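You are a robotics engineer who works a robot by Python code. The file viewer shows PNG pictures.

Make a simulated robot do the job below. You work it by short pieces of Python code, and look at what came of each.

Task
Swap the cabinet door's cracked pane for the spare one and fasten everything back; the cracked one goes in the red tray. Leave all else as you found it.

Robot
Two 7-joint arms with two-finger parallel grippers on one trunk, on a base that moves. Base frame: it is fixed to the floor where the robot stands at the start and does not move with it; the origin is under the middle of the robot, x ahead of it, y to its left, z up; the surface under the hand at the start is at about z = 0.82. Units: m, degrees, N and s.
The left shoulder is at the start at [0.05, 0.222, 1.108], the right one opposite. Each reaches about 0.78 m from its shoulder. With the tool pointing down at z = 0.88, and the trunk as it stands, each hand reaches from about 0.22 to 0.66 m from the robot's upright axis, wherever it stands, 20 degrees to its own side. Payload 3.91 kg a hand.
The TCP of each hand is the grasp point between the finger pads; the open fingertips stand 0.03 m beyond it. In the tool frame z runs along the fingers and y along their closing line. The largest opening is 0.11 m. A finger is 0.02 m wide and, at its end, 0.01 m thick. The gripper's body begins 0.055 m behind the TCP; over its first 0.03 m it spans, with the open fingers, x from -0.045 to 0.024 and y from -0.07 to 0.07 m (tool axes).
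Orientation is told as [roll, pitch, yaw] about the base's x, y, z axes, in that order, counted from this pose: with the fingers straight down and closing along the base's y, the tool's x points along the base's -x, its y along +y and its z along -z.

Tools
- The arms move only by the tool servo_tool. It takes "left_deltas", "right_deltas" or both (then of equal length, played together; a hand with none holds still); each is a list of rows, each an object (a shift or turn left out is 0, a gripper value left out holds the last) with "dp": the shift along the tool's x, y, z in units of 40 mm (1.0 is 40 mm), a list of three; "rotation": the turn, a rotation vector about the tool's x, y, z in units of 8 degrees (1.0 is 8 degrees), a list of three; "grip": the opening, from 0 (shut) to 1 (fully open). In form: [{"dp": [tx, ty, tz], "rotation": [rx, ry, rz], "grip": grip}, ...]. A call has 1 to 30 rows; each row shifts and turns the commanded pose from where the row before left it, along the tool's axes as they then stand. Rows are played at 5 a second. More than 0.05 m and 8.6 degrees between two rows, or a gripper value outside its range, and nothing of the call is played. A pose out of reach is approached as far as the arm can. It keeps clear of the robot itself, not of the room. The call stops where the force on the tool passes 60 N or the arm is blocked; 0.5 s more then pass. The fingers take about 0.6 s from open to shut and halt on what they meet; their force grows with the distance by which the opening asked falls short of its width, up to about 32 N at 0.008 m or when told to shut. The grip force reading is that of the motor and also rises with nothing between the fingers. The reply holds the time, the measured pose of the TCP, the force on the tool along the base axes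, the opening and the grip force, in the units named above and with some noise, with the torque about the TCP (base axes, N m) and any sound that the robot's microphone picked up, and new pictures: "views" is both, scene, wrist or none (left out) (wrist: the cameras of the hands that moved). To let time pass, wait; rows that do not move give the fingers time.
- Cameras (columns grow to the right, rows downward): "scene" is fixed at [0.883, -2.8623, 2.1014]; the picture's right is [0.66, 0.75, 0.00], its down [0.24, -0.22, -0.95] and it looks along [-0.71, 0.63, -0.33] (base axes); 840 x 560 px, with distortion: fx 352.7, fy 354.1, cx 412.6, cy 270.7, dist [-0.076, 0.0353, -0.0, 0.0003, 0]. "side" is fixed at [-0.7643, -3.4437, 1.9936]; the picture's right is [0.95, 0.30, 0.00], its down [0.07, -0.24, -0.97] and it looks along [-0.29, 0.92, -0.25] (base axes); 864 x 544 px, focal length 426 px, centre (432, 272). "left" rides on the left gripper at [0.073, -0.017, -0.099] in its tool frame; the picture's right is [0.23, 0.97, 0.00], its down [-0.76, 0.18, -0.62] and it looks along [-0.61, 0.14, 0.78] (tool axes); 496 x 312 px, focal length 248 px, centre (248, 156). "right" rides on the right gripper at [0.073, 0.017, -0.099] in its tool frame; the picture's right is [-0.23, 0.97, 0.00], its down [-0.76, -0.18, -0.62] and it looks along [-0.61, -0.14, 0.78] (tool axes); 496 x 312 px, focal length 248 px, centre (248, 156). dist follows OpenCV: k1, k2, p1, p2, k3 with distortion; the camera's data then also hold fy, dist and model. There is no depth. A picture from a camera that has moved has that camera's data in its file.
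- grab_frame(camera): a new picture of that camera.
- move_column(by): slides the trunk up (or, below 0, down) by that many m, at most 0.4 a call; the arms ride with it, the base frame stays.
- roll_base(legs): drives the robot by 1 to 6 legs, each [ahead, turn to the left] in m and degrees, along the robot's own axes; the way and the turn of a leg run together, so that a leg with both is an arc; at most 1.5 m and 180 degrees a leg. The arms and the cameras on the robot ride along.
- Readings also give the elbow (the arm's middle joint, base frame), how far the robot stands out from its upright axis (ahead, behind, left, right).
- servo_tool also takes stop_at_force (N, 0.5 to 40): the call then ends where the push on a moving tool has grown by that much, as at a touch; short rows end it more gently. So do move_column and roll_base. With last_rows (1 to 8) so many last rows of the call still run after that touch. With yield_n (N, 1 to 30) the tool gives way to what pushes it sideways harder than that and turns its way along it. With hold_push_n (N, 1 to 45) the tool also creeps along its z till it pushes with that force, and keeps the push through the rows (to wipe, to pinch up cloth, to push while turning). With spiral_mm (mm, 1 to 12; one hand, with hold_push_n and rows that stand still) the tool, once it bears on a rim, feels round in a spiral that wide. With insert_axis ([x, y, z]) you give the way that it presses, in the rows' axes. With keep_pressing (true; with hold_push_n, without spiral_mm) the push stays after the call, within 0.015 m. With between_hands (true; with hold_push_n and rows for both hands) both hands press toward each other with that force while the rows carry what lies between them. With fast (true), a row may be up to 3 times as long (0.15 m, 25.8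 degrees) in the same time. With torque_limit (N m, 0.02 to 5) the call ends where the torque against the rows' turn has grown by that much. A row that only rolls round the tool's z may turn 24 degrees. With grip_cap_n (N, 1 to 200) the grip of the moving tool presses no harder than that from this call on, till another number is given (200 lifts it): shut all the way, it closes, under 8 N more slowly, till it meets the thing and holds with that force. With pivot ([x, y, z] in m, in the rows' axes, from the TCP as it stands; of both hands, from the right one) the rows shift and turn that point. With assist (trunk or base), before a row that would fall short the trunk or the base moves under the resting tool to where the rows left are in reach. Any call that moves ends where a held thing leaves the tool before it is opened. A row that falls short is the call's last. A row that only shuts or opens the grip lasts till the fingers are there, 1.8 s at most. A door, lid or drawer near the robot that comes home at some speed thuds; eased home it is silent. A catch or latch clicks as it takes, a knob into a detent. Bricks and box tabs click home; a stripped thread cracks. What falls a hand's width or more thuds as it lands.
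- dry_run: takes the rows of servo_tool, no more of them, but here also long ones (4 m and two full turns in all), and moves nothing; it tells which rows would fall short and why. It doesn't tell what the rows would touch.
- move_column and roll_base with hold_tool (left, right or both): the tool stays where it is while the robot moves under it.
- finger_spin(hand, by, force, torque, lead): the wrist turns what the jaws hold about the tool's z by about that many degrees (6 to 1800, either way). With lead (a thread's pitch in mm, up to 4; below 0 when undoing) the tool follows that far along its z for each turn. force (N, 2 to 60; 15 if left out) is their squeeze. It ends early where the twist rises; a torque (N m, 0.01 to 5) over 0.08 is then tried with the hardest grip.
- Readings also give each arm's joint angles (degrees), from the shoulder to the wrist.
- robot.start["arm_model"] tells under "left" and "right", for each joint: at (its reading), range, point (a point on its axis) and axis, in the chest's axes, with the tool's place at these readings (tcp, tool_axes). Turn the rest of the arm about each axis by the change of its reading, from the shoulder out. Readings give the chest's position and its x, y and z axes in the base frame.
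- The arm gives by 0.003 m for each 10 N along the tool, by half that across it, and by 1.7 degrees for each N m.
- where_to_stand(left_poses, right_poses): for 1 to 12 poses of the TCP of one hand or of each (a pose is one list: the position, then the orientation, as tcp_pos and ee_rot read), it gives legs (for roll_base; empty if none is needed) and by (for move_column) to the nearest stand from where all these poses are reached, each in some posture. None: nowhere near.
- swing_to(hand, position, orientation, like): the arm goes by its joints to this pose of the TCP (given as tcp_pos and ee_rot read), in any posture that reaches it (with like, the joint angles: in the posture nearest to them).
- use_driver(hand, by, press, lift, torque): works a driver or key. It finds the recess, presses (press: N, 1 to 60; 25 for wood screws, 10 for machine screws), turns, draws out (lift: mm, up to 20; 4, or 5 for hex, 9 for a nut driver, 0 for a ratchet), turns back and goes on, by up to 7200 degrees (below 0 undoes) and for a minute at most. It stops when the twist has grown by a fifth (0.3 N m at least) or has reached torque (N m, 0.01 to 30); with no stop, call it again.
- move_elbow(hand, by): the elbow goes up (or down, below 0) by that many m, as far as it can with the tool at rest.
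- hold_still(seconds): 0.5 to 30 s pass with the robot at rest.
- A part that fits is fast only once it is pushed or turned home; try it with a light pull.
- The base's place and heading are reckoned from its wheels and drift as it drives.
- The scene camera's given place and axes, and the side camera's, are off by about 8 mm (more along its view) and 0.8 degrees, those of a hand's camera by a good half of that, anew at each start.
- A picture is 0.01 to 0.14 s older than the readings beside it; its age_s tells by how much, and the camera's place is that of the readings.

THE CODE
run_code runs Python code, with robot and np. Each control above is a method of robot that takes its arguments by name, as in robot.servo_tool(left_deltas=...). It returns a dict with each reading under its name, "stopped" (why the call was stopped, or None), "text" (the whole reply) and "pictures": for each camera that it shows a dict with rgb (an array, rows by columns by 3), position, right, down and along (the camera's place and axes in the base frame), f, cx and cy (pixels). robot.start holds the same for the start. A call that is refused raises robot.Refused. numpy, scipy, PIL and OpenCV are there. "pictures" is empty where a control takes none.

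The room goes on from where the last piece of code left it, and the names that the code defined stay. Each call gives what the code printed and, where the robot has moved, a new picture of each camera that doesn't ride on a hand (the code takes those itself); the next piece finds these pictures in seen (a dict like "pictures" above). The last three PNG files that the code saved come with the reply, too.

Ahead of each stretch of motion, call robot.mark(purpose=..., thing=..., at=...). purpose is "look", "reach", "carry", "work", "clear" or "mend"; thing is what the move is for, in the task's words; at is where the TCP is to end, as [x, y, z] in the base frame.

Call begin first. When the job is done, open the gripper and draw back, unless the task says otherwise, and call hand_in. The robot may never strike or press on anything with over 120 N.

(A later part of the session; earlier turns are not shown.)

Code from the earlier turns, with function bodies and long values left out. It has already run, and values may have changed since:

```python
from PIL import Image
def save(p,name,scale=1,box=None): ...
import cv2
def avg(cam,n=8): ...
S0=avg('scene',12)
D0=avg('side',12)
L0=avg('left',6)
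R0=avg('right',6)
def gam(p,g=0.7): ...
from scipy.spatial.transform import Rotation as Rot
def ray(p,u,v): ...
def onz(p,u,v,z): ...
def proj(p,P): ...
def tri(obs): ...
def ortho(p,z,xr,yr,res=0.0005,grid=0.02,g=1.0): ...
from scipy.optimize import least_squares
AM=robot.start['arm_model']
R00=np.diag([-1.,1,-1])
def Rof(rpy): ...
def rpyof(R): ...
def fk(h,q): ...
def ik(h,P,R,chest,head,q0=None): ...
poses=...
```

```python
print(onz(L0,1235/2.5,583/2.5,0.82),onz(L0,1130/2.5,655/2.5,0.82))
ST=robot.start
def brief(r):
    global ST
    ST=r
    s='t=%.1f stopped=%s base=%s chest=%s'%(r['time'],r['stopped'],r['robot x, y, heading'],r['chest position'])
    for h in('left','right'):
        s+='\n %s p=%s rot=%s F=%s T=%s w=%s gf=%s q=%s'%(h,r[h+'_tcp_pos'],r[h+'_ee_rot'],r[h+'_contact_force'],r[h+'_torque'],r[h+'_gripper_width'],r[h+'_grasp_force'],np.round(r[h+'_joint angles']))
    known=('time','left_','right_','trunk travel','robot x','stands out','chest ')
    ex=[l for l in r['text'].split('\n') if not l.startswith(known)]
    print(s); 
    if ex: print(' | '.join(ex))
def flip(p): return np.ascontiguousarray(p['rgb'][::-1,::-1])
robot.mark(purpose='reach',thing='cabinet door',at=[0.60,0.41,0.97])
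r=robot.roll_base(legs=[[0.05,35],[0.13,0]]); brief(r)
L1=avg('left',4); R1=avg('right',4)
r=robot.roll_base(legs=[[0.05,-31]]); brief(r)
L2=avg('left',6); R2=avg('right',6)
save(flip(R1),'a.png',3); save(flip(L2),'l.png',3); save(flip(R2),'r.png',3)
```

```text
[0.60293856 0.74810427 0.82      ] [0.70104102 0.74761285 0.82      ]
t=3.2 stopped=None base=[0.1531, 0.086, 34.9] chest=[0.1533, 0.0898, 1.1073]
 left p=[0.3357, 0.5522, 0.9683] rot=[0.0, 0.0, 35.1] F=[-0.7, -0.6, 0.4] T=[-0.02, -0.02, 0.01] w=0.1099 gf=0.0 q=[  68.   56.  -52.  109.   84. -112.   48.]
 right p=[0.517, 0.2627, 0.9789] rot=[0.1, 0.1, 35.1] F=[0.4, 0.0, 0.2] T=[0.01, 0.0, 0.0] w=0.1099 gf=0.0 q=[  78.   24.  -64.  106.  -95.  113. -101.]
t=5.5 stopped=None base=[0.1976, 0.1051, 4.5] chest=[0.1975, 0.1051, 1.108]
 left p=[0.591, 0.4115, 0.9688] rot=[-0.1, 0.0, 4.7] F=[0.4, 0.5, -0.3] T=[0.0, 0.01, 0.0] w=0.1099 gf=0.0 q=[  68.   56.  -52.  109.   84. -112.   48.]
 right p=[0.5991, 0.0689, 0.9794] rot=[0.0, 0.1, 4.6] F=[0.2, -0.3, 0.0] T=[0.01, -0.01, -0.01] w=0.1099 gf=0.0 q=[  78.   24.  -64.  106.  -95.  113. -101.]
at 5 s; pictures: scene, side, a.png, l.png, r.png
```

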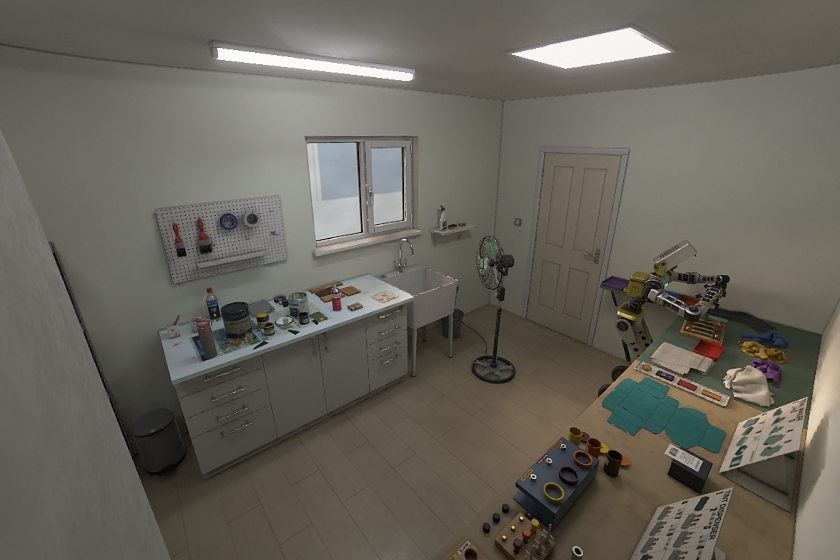

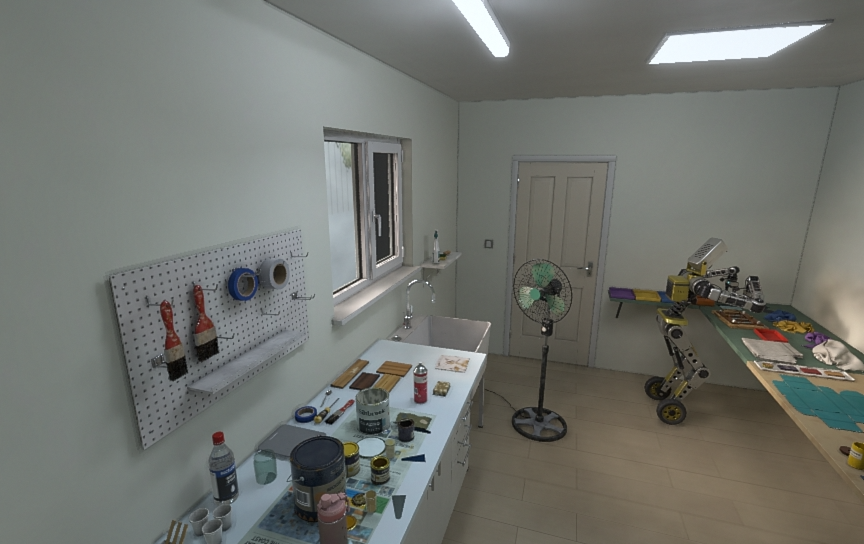

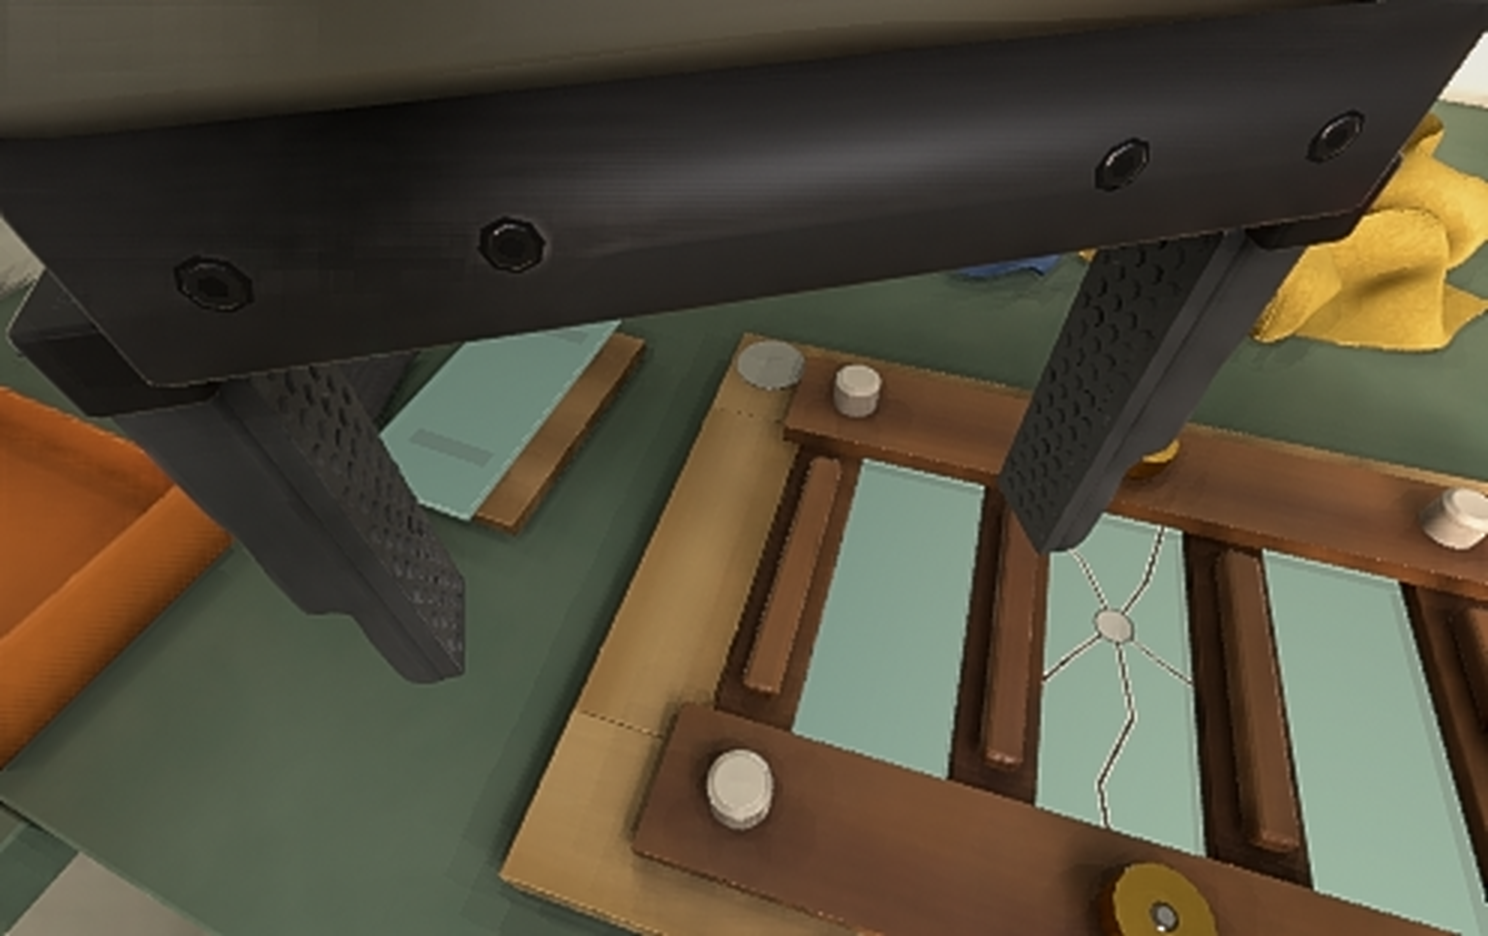

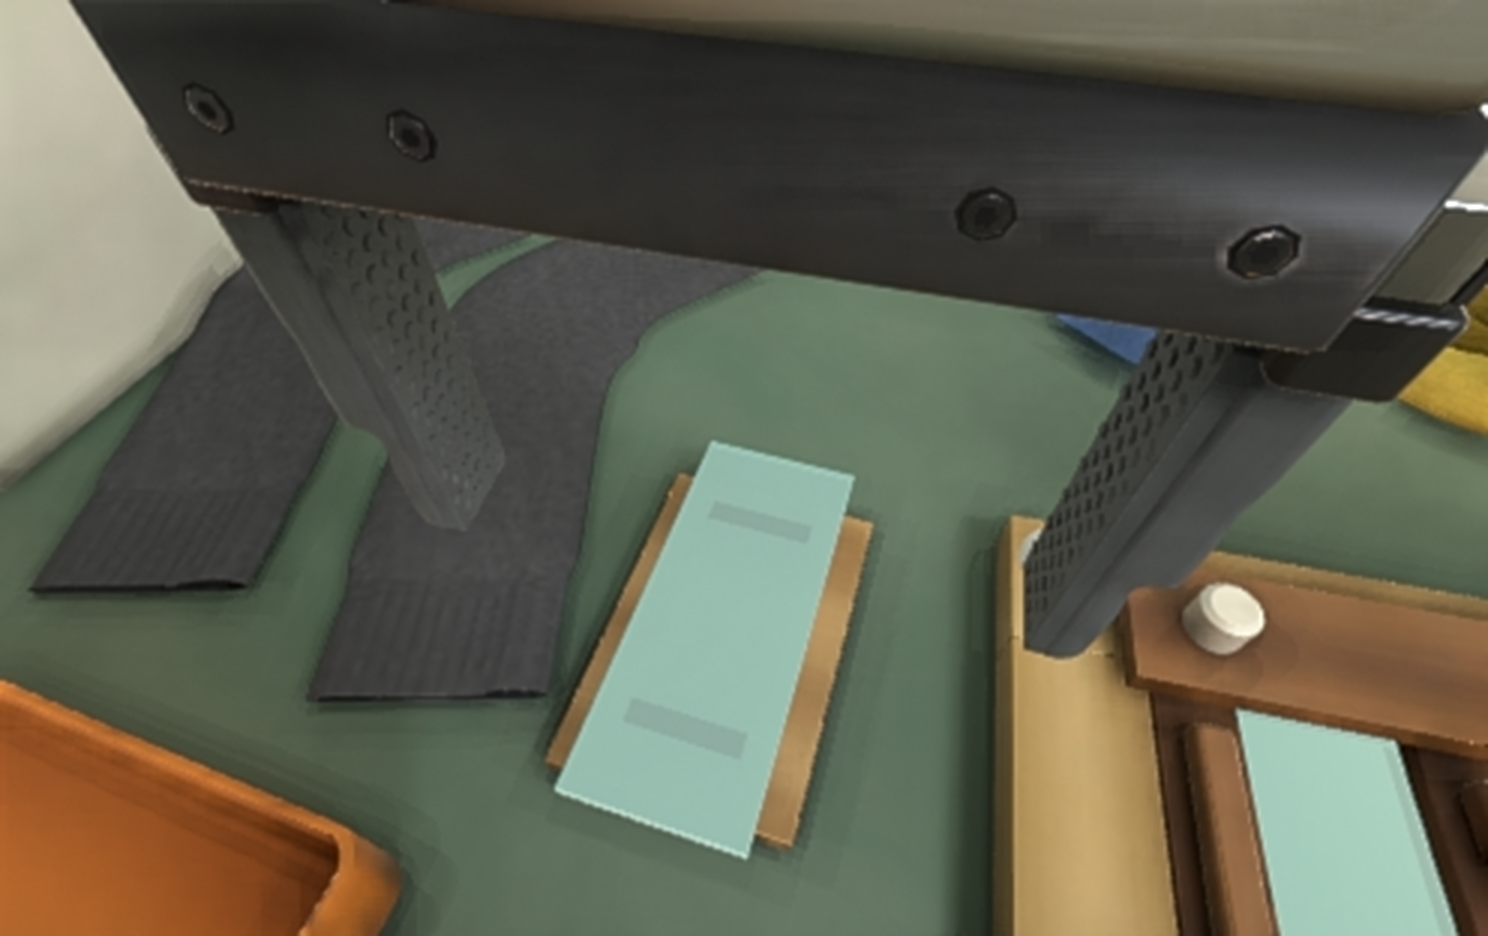

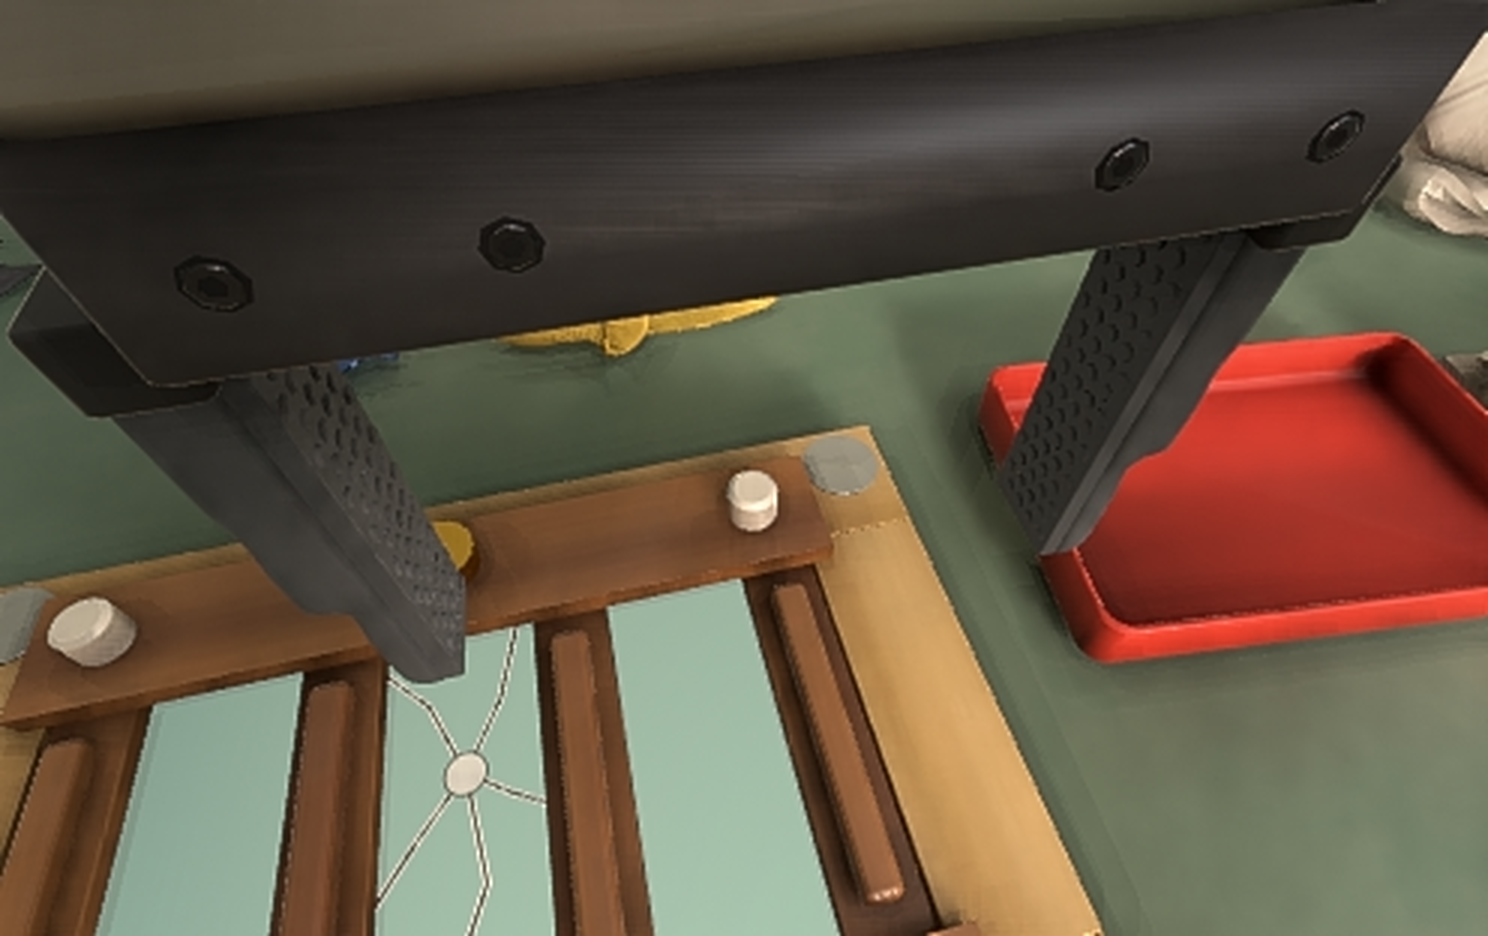

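```python
save(ortho(L2,0.845,(0.50,0.90),(0.10,0.70),0.0005,0.04),'l.png')
save(ortho(R2,0.845,(0.50,0.90),(-0.28,0.32),0.0005,0.04),'r.png')
save(ortho(R1,0.845,(0.42,0.82),(-0.05,0.55),0.0005,0.04),'a.png')
```

```text
at 5 s; pictures: l.png, r.png, a.png
```

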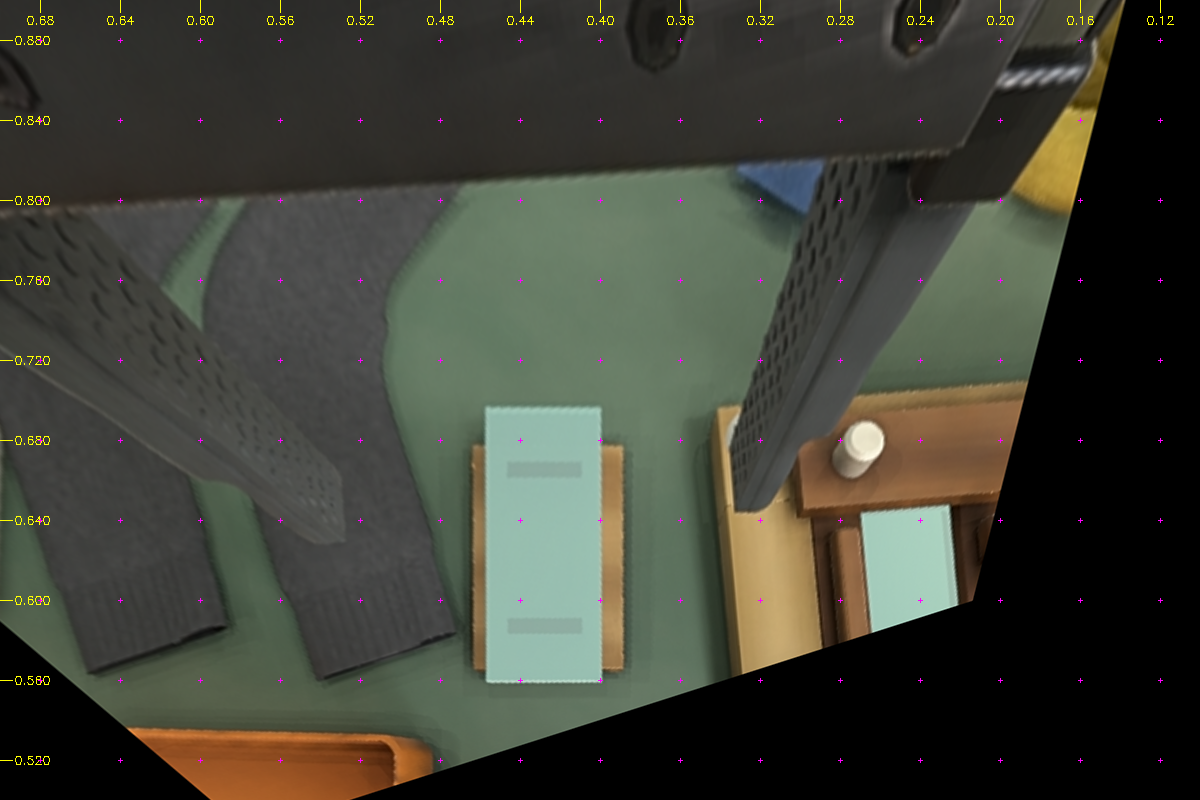

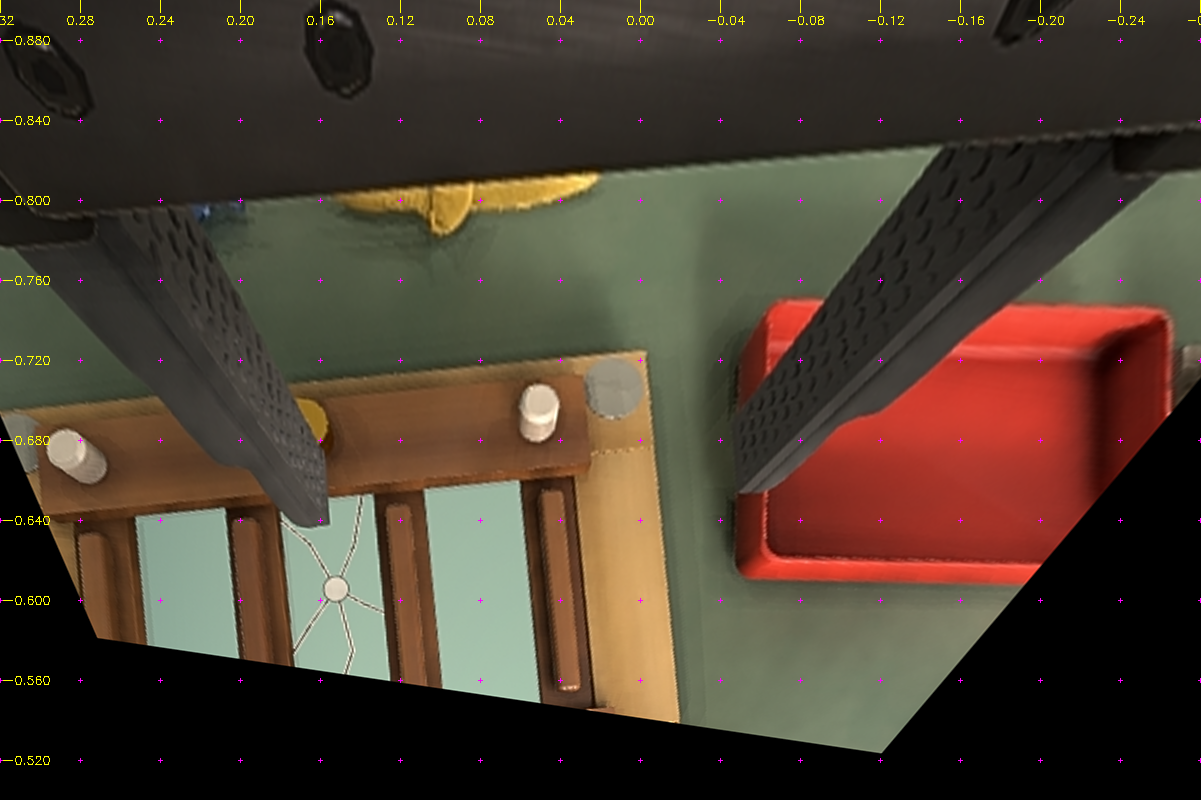

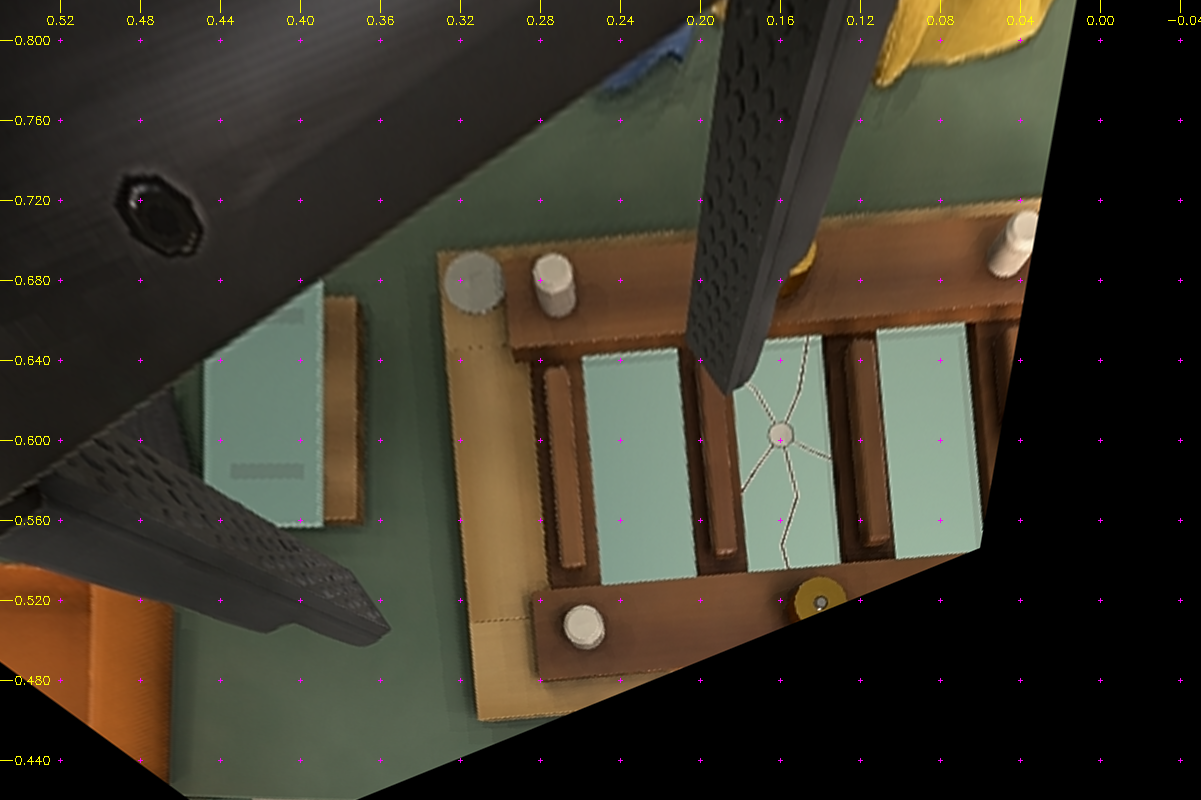

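```python
IM={'L0':(L0,'left',0),'R0':(R0,'right',0),'R1':(R1,'right',1),'L2':(L2,'left',2),'R2':(R2,'right',2)}
def uf(X,Y,s=3): return (495-((X+.5)/s-.5),311-((Y+.5)/s-.5))
OBS=[]
def add(im,d,s=3,sig=0.5):
    for k,(X,Y) in d.items(): OBS.append((im,k,*uf(X,Y,s),sig))
add('L0',dict(crack=(1078,367),kNL=(827,468),dNL=(643,573),bnNL=(749,534),bnFL=(763,438),sNR=(541,349),wNR=(579,358),jNL=(671,463)))
add('R1',dict(crack=(1113,626),kNL=(740,782),kFL=(858,379),kFR=(1465,505),stN=(1163,915),dNL=(499,876),dFL=(744,333),bnFL=(681,702),bnNL=(632,851),sNR=(470,517),wNR=(516,527),wFR=(645,341),bfNL=(783,428),jNL=(578,711)))
add('L2',dict(kFL=(1232,610),dFL=(1010,517),sNR=(747,856),wFR=(873,521),wNR=(794,845),bfNL=(1136,676)))
add('R2',dict(crack=(465,773),kFL=(82,624),kFR=(754,488)))
OBS.append(('R0','stN',1203.5/2.5-.5,327.5/2.5-.5,0.7))
def crops(items,half=22,s=9,name='c.png',cols=3):
    tiles=[]
    for p,(u,v),lab in items:
        f=flip(p); x=495-u;y=311-v
        x0=int(round(x))-half; y0=int(round(y))-half
        t=np.array(Image.fromarray(f).crop((x0,y0,x0+2*half,y0+2*half)).resize((2*half*s,2*half*s),Image.BICUBIC))
        cx=int((x-x0+.5)*s);cy=int((y-y0+.5)*s)
        cv2.drawMarker(t,(cx,cy),(255,0,255),cv2.MARKER_CROSS,9,1); cv2.putText(t,lab,(4,14),0,0.5,(255,255,0),1)
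        tiles.append(t)
    while len(tiles)%cols: tiles.append(np.zeros_like(tiles[0]))
    save(np.vstack([np.hstack(tiles[i:i+cols]) for i in range(0,len(tiles),cols)]),name)
crops([(IM[o[0]][0],o[2:4],o[0]+' '+o[1]) for o in OBS],half=9,s=10,cols=8)
def corr(p,d,dr=None):
    C=np.array([p['right'],p['down'],p['along']]).T
    U,_,Vt=np.linalg.svd(C); C=U@Vt
    pos=np.array(p['position'])+C@d[:3]; C=C@Rot.from_rotvec(d[3:6]).as_matrix()
    if dr is not None:
        Rz=Rot.from_euler('z',dr[2]).as_matrix(); c=np.array([0.15,0.08,0])
        pos=Rz@(pos-c)+c+[dr[0],dr[1],0]; C=Rz@C
    q=dict(p); q.update(position=pos,right=C[:,0],down=C[:,1],along=C[:,2]); return q
CAL={'left':np.zeros(6),'right':np.zeros(6)}; DR={0:np.zeros(3),1:np.zeros(3),2:None}
def cam(n): p,h,g=IM[n]; return corr(p,CAL[h],DR[g])
PT={}
def BA(extra=None,verbose=True):
    names=sorted({o[1] for o in OBS if sum(q[1]==o[1] for q in OBS)>1})
    for n in names:
        if n not in PT: PT[n]=tri([(cam(o[0]),o[2],o[3]) for o in OBS if o[1]==n])[0]
    ob=[o for o in OBS if o[1] in names]
    def unpack(x):
        CAL['left']=x[:6];CAL['right']=x[6:12];DR[0]=x[12:15];DR[1]=x[15:18]
        for i,n in enumerate(names): PT[n]=x[18+3*i:21+3*i]
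    def f(x):
        unpack(x); cs={n:cam(n) for n in {o[0] for o in ob}}
        r=[(proj(cs[o[0]],PT[o[1]])-o[2:4])/o[4] for o in ob]
        r+=[x[:3]/.004,x[3:6]/.007,x[6:9]/.004,x[9:12]/.007,x[12:15]/[.005,.005,.015],x[15:18]/[.003,.003,.01]]
        if extra: r.append(np.asarray(extra()))
        return np.concatenate(r)
    x0=np.concatenate([CAL['left'],CAL['right'],DR[0],DR[1]]+[PT[n] for n in names])
    s=least_squares(f,x0,x_scale=0.001,loss='soft_l1',f_scale=2); r=f(s.x)
    sd=np.sqrt(np.diag(np.linalg.inv(s.jac.T@s.jac)))
    if verbose:
        print('rms',np.sqrt(np.mean(r[:2*len(ob)]**2)))
        for h,i in (('left',0),('right',6)): print(h,np.round(CAL[h][:3]*1e3,1),np.round(np.degrees(CAL[h][3:]),2),'sd',np.round(sd[i:i+3]*1e3,1),np.round(np.degrees(sd[i+3:i+6]),2))
        print('drift',np.round(DR[0],4),np.round(DR[1],4))
        for i,n in enumerate(names): print(n,np.round(PT[n],4),np.round(sd[18+3*i:21+3*i]*1e3,1))
        print('bad',[(o[0],o[1],np.round(r[2*i:2*i+2]*o[4],1)) for i,o in enumerate(ob) if np.abs(r[2*i:2*i+2]).max()>2])
        if extra: print('extra',np.round(extra(),1))
BA()
```

```text
rms 0.4123818228729885
left [-1.8 -0.6 -0. ] [ 0.14  0.06 -0.06] sd [3.3 3.1 2.9] [0.31 0.33 0.31]
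right [ 1.7  0.3 -0.3] [-0.16  0.12  0.19] sd [3.  3.  2.8] [0.29 0.31 0.27]
drift [-0.0028 -0.0014  0.0008] [-0.      0.0003  0.003 ]
bfNL [0.6429 0.2983 0.8477] [3.6 3.2 4.2]
bnFL [0.5208 0.2874 0.8513] [3.  3.  4.4]
bnNL [0.4781 0.2828 0.8492] [2.8 3.  4.4]
crack [0.6121 0.1595 0.8305] [3.2 2.9 4.1]
dFL [0.6989 0.3389 0.8392] [4.3 3.4 4.5]
dNL [0.4594 0.3165 0.8403] [2.8 3.2 4.5]
jNL [0.5096 0.3206 0.8392] [3.  3.2 4.6]
kFL [0.6669 0.2753 0.8614] [3.7 3.1 3.9]
kFR [0.6928 0.053  0.8558] [4.2 3.4 4.5]
kNL [0.5029 0.2604 0.8625] [2.8 2.9 4.2]
sNR [0.5604 0.3978 0.8386] [3.1 3.6 4.3]
stN [0.5126 0.1516 0.8638] [2.7 3.  4. ]
wFR [0.6891 0.3873 0.8275] [4.3 3.8 4.8]
wNR [0.5697 0.386  0.8265] [3.1 3.6 4.4]
bad []
at 5 s; pictures: c.png
```

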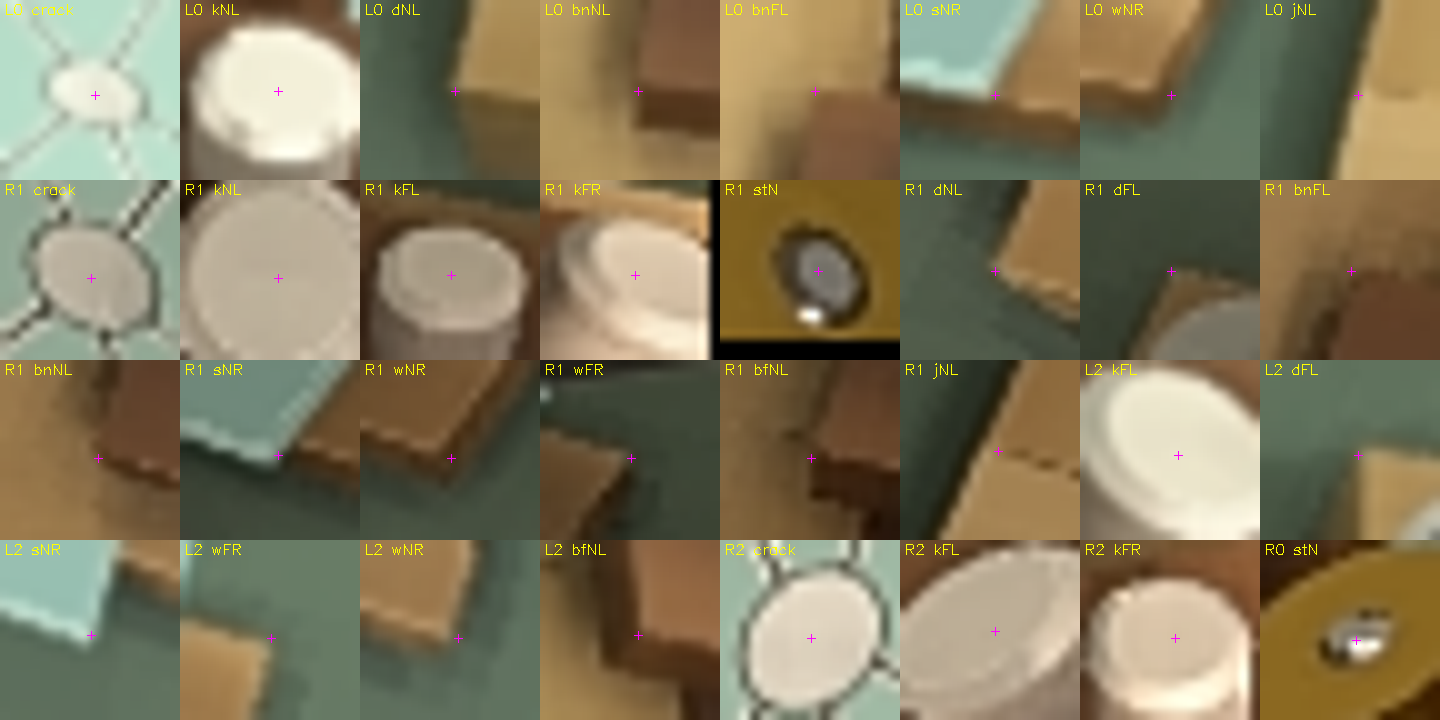

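```python
def tool_cam(h,p,r):
    R=Rof(r[h+'_ee_rot']); t=np.array(r[h+'_tcp_pos'])
    q=dict(p); q.update(position=R.T@(p['position']-t),right=R.T@p['right'],down=R.T@p['down'],along=R.T@p['along']); return q
TL=tool_cam('left',L2,ST); TR=tool_cam('right',R2,ST)
for T in (TL,TR,tool_cam('left',L0,robot.start),tool_cam('right',R0,robot.start)): print({k:np.round(T[k],4) for k in('position','right','down','along')})
def draw(p,polys,box=None,s=3,img=None):
    f=flip(p) if img is None else img
    if box is None: box=(0,0,496,312)
    im=np.array(Image.fromarray(f).crop(box).resize(((box[2]-box[0])*s,(box[3]-box[1])*s),Image.BICUBIC))
    cols=[(255,0,255),(0,255,255),(255,255,0),(0,255,0),(255,80,80)]
    for i,P in enumerate(polys):
        uv=proj(p,np.array(P)); xy=np.stack([(495-uv[:,0]-box[0]+.5)*s-.5,(311-uv[:,1]-box[1]+.5)*s-.5],-1)
        cv2.polylines(im,[np.round(xy*16).astype(np.int32)],False,cols[i%5],1,cv2.LINE_AA,4)
    return im
def fing(w): return [[(.01,s*w/2,-0.02),(.01,s*w/2,.03),(-.01,s*w/2,.03),(-.01,s*w/2,-0.02)] for s in(1,-1)]
a=np.hstack([draw(TL,fing(.11),(120,125,180,185),10),draw(TL,fing(.11),(325,170,385,230),10)])
b=np.hstack([draw(TR,fing(.11),(110,175,170,235),10),draw(TR,fing(.11),(320,135,380,195),10)])
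save((255*(np.vstack([a,b])/255.)**.7).astype(np.uint8),'c.png')
```

```text
{'position': array([ 0.0743, -0.0182, -0.0994]), 'right': array([ 0.2258,  0.9742, -0.0025]), 'down': array([-0.7615,  0.1749, -0.6241]), 'along': array([-0.6075,  0.1428,  0.7814])}
{'position': array([ 0.0711,  0.0162, -0.0983]), 'right': array([-0.2245,  0.9744, -0.001 ]), 'down': array([-0.761 , -0.1759, -0.6244]), 'along': array([-0.6087, -0.1394,  0.781 ])}
{'position': array([ 0.0741, -0.0179, -0.0997]), 'right': array([ 0.2262,  0.9741, -0.0014]), 'down': array([-0.7619,  0.1761, -0.6232]), 'along': array([-0.6069,  0.1419,  0.782 ])}
{'position': array([ 0.0741,  0.0166, -0.0987]), 'right': array([-0.2268,  0.9739, -0.0019]), 'down': array([-0.7612, -0.1784, -0.6234]), 'along': array([-0.6075, -0.1399,  0.7818])}
at 5 s; pictures: c.png
```

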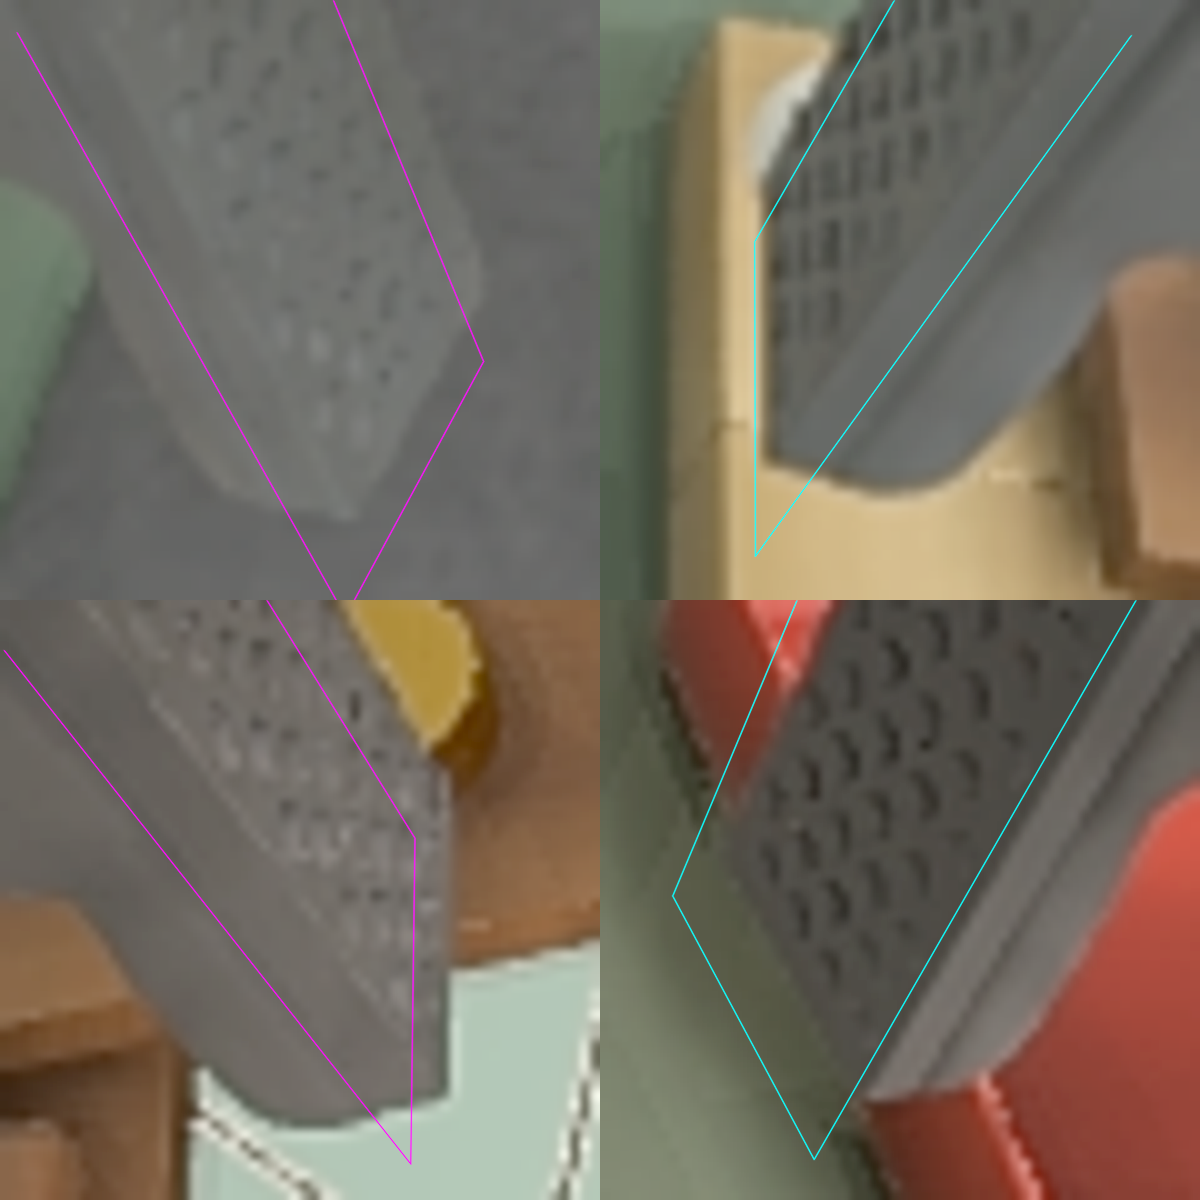

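```python
np.set_printoptions(suppress=True,linewidth=160)
for i in range(3):
    r=robot.hold_still(seconds=0.5); brief(r)
    for h in('left','right'):
        p=robot.grab_frame(camera=h)['pictures'][h]; T=tool_cam(h,p,r); print(h,p['position'],np.round(T['position'],4),np.round(T['along'],4))
print(L2['position'],R2['position'])
```

```text
t=6.0 stopped=None base=[0.1977, 0.1051, 4.5] chest=[0.1976, 0.1051, 1.108]
 left p=[0.5912, 0.4114, 0.9688] rot=[0.0, 0.0, 4.6] F=[-0.5, 0.0, -0.2] T=[0.03, 0.0, -0.03] w=0.1099 gf=0.1 q=[  68.   56.  -52.  109.   84. -112.   48.]
 right p=[0.5994, 0.0686, 0.9795] rot=[0.0, 0.1, 4.6] F=[0.2, -0.1, 0.3] T=[-0.03, -0.03, 0.0] w=0.1099 gf=0.0 q=[  78.   24.  -64.  106.  -95.  113. -101.]
left [0.5187 0.3873 1.0682] [ 0.0742 -0.0182 -0.0994] [-0.6071  0.1424  0.7817]
right [0.5273 0.0792 1.0779] [ 0.0712  0.0163 -0.0983] [-0.6087 -0.1396  0.781 ]
t=6.5 stopped=None base=[0.1977, 0.1051, 4.5] chest=[0.1976, 0.1051, 1.108]
 left p=[0.5913, 0.4113, 0.9688] rot=[0.0, 0.0, 4.6] F=[1.3, 0.0, 0.1] T=[0.02, 0.02, -0.03] w=0.1099 gf=0.1 q=[  68.   56.  -52.  109.   84. -112.   48.]
 right p=[0.5994, 0.0686, 0.9795] rot=[0.0, 0.1, 4.6] F=[0.0, -1.0, 0.2] T=[-0.04, 0.01, -0.02] w=0.1099 gf=0.1 q=[  78.   24.  -64.  106.  -95.  113. -101.]
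left [0.5187 0.3873 1.0682] [ 0.0743 -0.0181 -0.0994] [-0.6073  0.1423  0.7817]
right [0.5273 0.0792 1.0778] [ 0.0712  0.0163 -0.0982] [-0.6087 -0.1397  0.781 ]
t=7.0 stopped=None base=[0.1977, 0.1051, 4.5] chest=[0.1976, 0.1051, 1.108]
 left p=[0.5913, 0.4113, 0.9688] rot=[0.0, 0.0, 4.6] F=[0.0, 0.0, 0.4] T=[-0.01, 0.0, -0.01] w=0.1099 gf=0.0 q=[  68.   56.  -52.  109.   84. -112.   48.]
 right p=[0.5993, 0.0686, 0.9795] rot=[0.0, 0.1, 4.6] F=[-0.5, 1.5, 0.3] T=[0.01, -0.01, 0.03] w=0.1099 gf=0.0 q=[  78.   24.  -64.  106.  -95.  113. -101.]
left [0.5187 0.3872 1.0682] [ 0.0743 -0.0182 -0.0994] [-0.6073  0.1422  0.7817]
right [0.5273 0.0792 1.0778] [ 0.0711  0.0163 -0.0982] [-0.6087 -0.1397  0.781 ]
[0.5184 0.3874 1.0682] [0.5271 0.0794 1.0778]
at 7 s; pictures: scene, side
```

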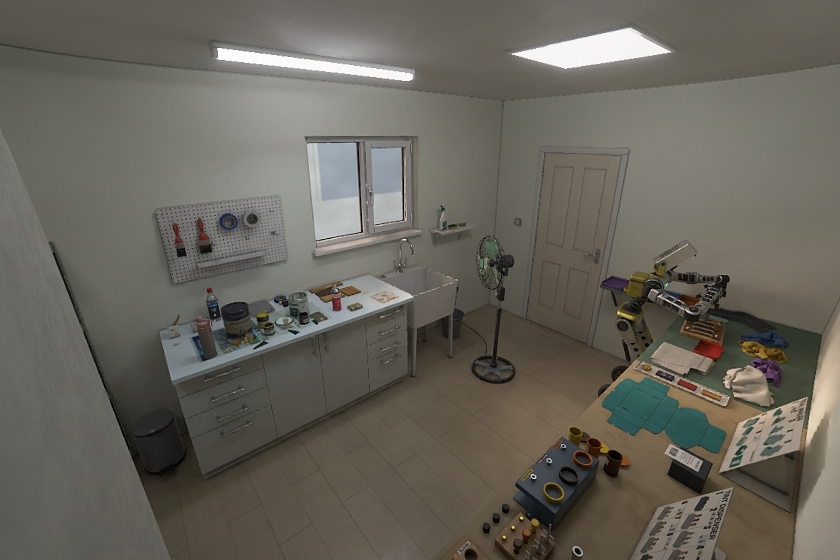

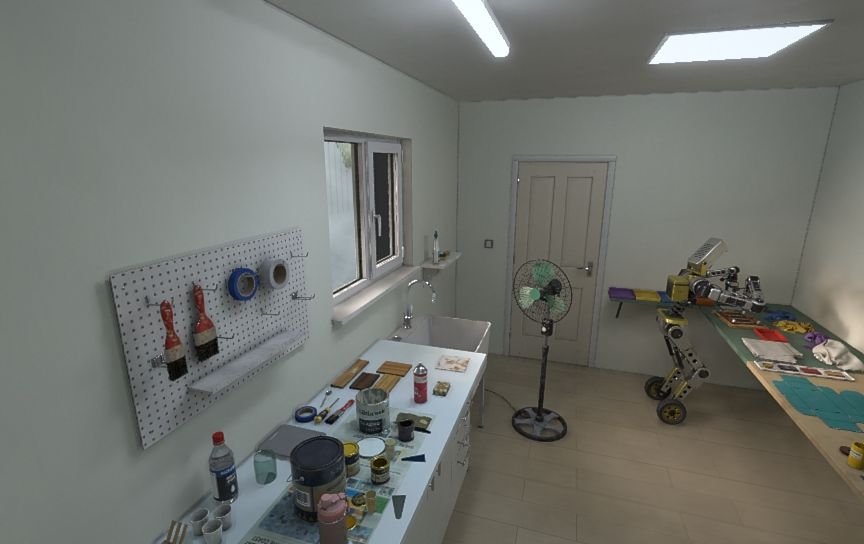

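```python
print(R0['position'],R1['position'],L1['position'])
poses={'left':[(0.68,0.165,0.88,4),(0.68,0.165,0.93,4),(0.50,0.42,0.85,4),(0.74,0.42,0.85,4),(0.68,0.165,0.87,-86),(0.68,0.165,0.92,-86),(0.75,0.36,0.85,-88),(0.75,0.36,0.92,-88),(0.63,0.43,0.86,0),(0.6,0.16,0.85,4),(0.6,0.2,0.87,4),(0.6,0.2,0.93,4)],
'right':[(0.513,0.152,0.88,4),(0.513,0.152,0.93,4),(0.55,-0.2,0.85,4),(0.55,-0.2,0.93,4),(0.513,0.152,0.87,-86),(0.513,0.152,0.92,-86),(0.513,0.152,0.87,94),(0.445,-0.09,0.85,-90),(0.445,-0.09,0.92,-90),(0.445,-0.09,0.85,90),(0.445,-0.09,0.92,90),(0.8,-0.11,0.85,-90),(0.68,-0.15,0.86,-90),(0.68,-0.15,0.86,0)]}
for cz in (1.108,1.19):
    print(cz)
    for h in poses:
        for p in poses[h]:
            q,e=ik(h,p[:3],Rof([0,0,p[3]]),np.array([0.1976,0.1051,cz]),4.6)
            print(h,p,np.round(q),round(e,2))
save(ortho(cam('R2'),0.822,(0.52,0.90),(-0.32,0.30),0.0005,0.04),'r.png')
save(ortho(cam('R0'),0.822,(0.36,0.70),(-0.36,0.26),0.0005,0.04),'a.png')
```

```text
[ 0.3244 -0.0516  1.0772] [0.4487 0.2337 1.0765] [0.2841 0.4949 1.0682]
1.108
left (0.68, 0.165, 0.88, 4) [  71.   11.  -69.   78.   67. -102.   60.] 0.0
left (0.68, 0.165, 0.93, 4) [  76.   10.  -66.   78.   71. -107.   61.] 0.0
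left (0.5, 0.42, 0.85, 4) [ 50.  74. -61. 128.  76. -89.  51.] 0.0
left (0.74, 0.42, 0.85, 4) [ 70.  33. -64.  62.  69. -94.  23.] 0.0
left (0.68, 0.165, 0.87, -86) [ 74.  12. -75.  77.  72. -97. -29.] 0.0
left (0.68, 0.165, 0.92, -86) [  78.   12.  -72.   78.   75. -103.  -28.] 0.0
left (0.75, 0.36, 0.85, -88) [ 73.  27. -71.  61.  72. -92. -62.] 0.0
left (0.75, 0.36, 0.92, -88) [  80.   28.  -69.   63.   74. -100.  -61.] 0.0
left (0.63, 0.43, 0.86, 0) [ 59.  53. -59.  97.  73. -97.  34.] 0.0
left (0.6, 0.16, 0.85, 4) [  62.   16.  -70.   98.   64. -104.   73.] 0.0
left (0.6, 0.2, 0.87, 4) [  63.   23.  -67.  103.   68. -106.   71.] 0.0
left (0.6, 0.2, 0.93, 4) [  70.   22.  -64.  104.   75. -111.   74.] 0.0
right (0.513, 0.152, 0.88, 4) [  67.   11.  -76.  111. -108.  106.  -84.] 0.0
right (0.513, 0.152, 0.93, 4) [  73.    9.  -72.  112. -101.  110.  -82.] 0.0
right (0.55, -0.2, 0.85, 4) [  62.   82.  -74.  125. -101.   82. -136.] 0.0
right (0.55, -0.2, 0.93, 4) [  70.   83.  -66.  127.  -90.   95. -136.] 0.0
right (0.513, 0.152, 0.87, -86) [  57.    8.  -69.  111. -118.  114.    1.] 0.0
right (0.513, 0.152, 0.92, -86) [  67.    8.  -69.  112. -106.  114.    7.] 0.0
right (0.513, 0.152, 0.87, 94) [  80.   12.  -90.  111. -100.   91. -171.] 0.0
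right (0.445, -0.09, 0.85, -90) [  69.   67.  -88.  143. -105.   87.   -9.] 22.55
right (0.445, -0.09, 0.92, -90) [ 88.  67. -87. 143. -84.  93.  -9.] 31.02
right (0.445, -0.09, 0.85, 90) [ 120.   43. -146.  143. -101.   56. -171.] 29.52
right (0.445, -0.09, 0.92, 90) [  63.   52.  -60.  143.  -87.  114. -171.] 46.01
right (0.8, -0.11, 0.85, -90) [  72.   29.  -65.   54. -112.   93.  -64.] 0.0
right (0.68, -0.15, 0.86, -90) [  60.   53.  -59.   96. -107.   97.  -48.] 0.0
right (0.68, -0.15, 0.86, 0) [  65.   55.  -67.   96. -104.   94. -137.] 0.0
1.19
left (0.68, 0.165, 0.88, 4) [ 63.  10. -72.  73.  61. -94.  57.] 0.0
left (0.68, 0.165, 0.93, 4) [ 68.  11. -70.  76.  65. -99.  59.] 0.0
left (0.5, 0.42, 0.85, 4) [ 41.  70. -67. 121.  64. -79.  50.] 0.0
left (0.74, 0.42, 0.85, 4) [ 64.  30. -67.  54.  66. -84.  20.] 0.0
left (0.68, 0.165, 0.87, -86) [ 67.  11. -80.  72.  67. -88. -31.] 0.0
left (0.68, 0.165, 0.92, -86) [ 71.  12. -77.  76.  70. -94. -29.] 0.0
left (0.75, 0.36, 0.85, -88) [ 67.  24. -74.  53.  69. -82. -65.] 0.0
left (0.75, 0.36, 0.92, -88) [ 72.  27. -72.  60.  71. -91. -62.] 0.0
left (0.63, 0.43, 0.86, 0) [ 52.  51. -64.  92.  67. -87.  31.] 0.0
left (0.6, 0.16, 0.85, 4) [ 54.  16. -74.  92.  56. -95.  69.] 0.0
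left (0.6, 0.2, 0.87, 4) [ 55.  23. -71.  98.  59. -97.  67.] 0.0
left (0.6, 0.2, 0.93, 4) [  61.   23.  -68.  102.   65. -104.   70.] 0.0
right (0.513, 0.152, 0.88, 4) [  59.   12.  -84.  107. -119.   98.  -89.] 0.0
right (0.513, 0.152, 0.93, 4) [  64.   11.  -79.  110. -113.  103.  -86.] 0.0
right (0.55, -0.2, 0.85, 4) [  53.   77.  -81.  119. -111.   71. -135.] 0.0
right (0.55, -0.2, 0.93, 4) [  61.   82.  -74.  125. -101.   82. -136.] 0.0
right (0.513, 0.152, 0.87, -86) [  43.    9.  -69.  106. -134.  109.   -9.] 0.0
right (0.513, 0.152, 0.92, -86) [  50.    8.  -68.  109. -126.  114.   -4.] 0.0
right (0.513, 0.152, 0.87, 94) [  79.   11. -105.  106. -105.   77. -171.] 0.0
right (0.445, -0.09, 0.85, -90) [  33.   65.  -71.  141. -130.   86.  -12.] 0.0
right (0.445, -0.09, 0.92, -90) [  65.   67.  -88.  143. -109.   86.   -9.] 19.37
right (0.445, -0.09, 0.85, 90) [  97.   55. -141.  141. -126.   60. -171.] 0.0
right (0.445, -0.09, 0.92, 90) [ 117.   45. -146.  143. -105.   56. -171.] 24.35
right (0.8, -0.11, 0.85, -90) [  66.   25.  -68.   46. -113.   83.  -68.] 0.0
right (0.68, -0.15, 0.86, -90) [  52.   51.  -62.   91. -113.   87.  -51.] 0.0
right (0.68, -0.15, 0.86, 0) [  58.   53.  -72.   91. -109.   83. -139.] 0.0
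at 7 s; pictures: r.png, a.png
```

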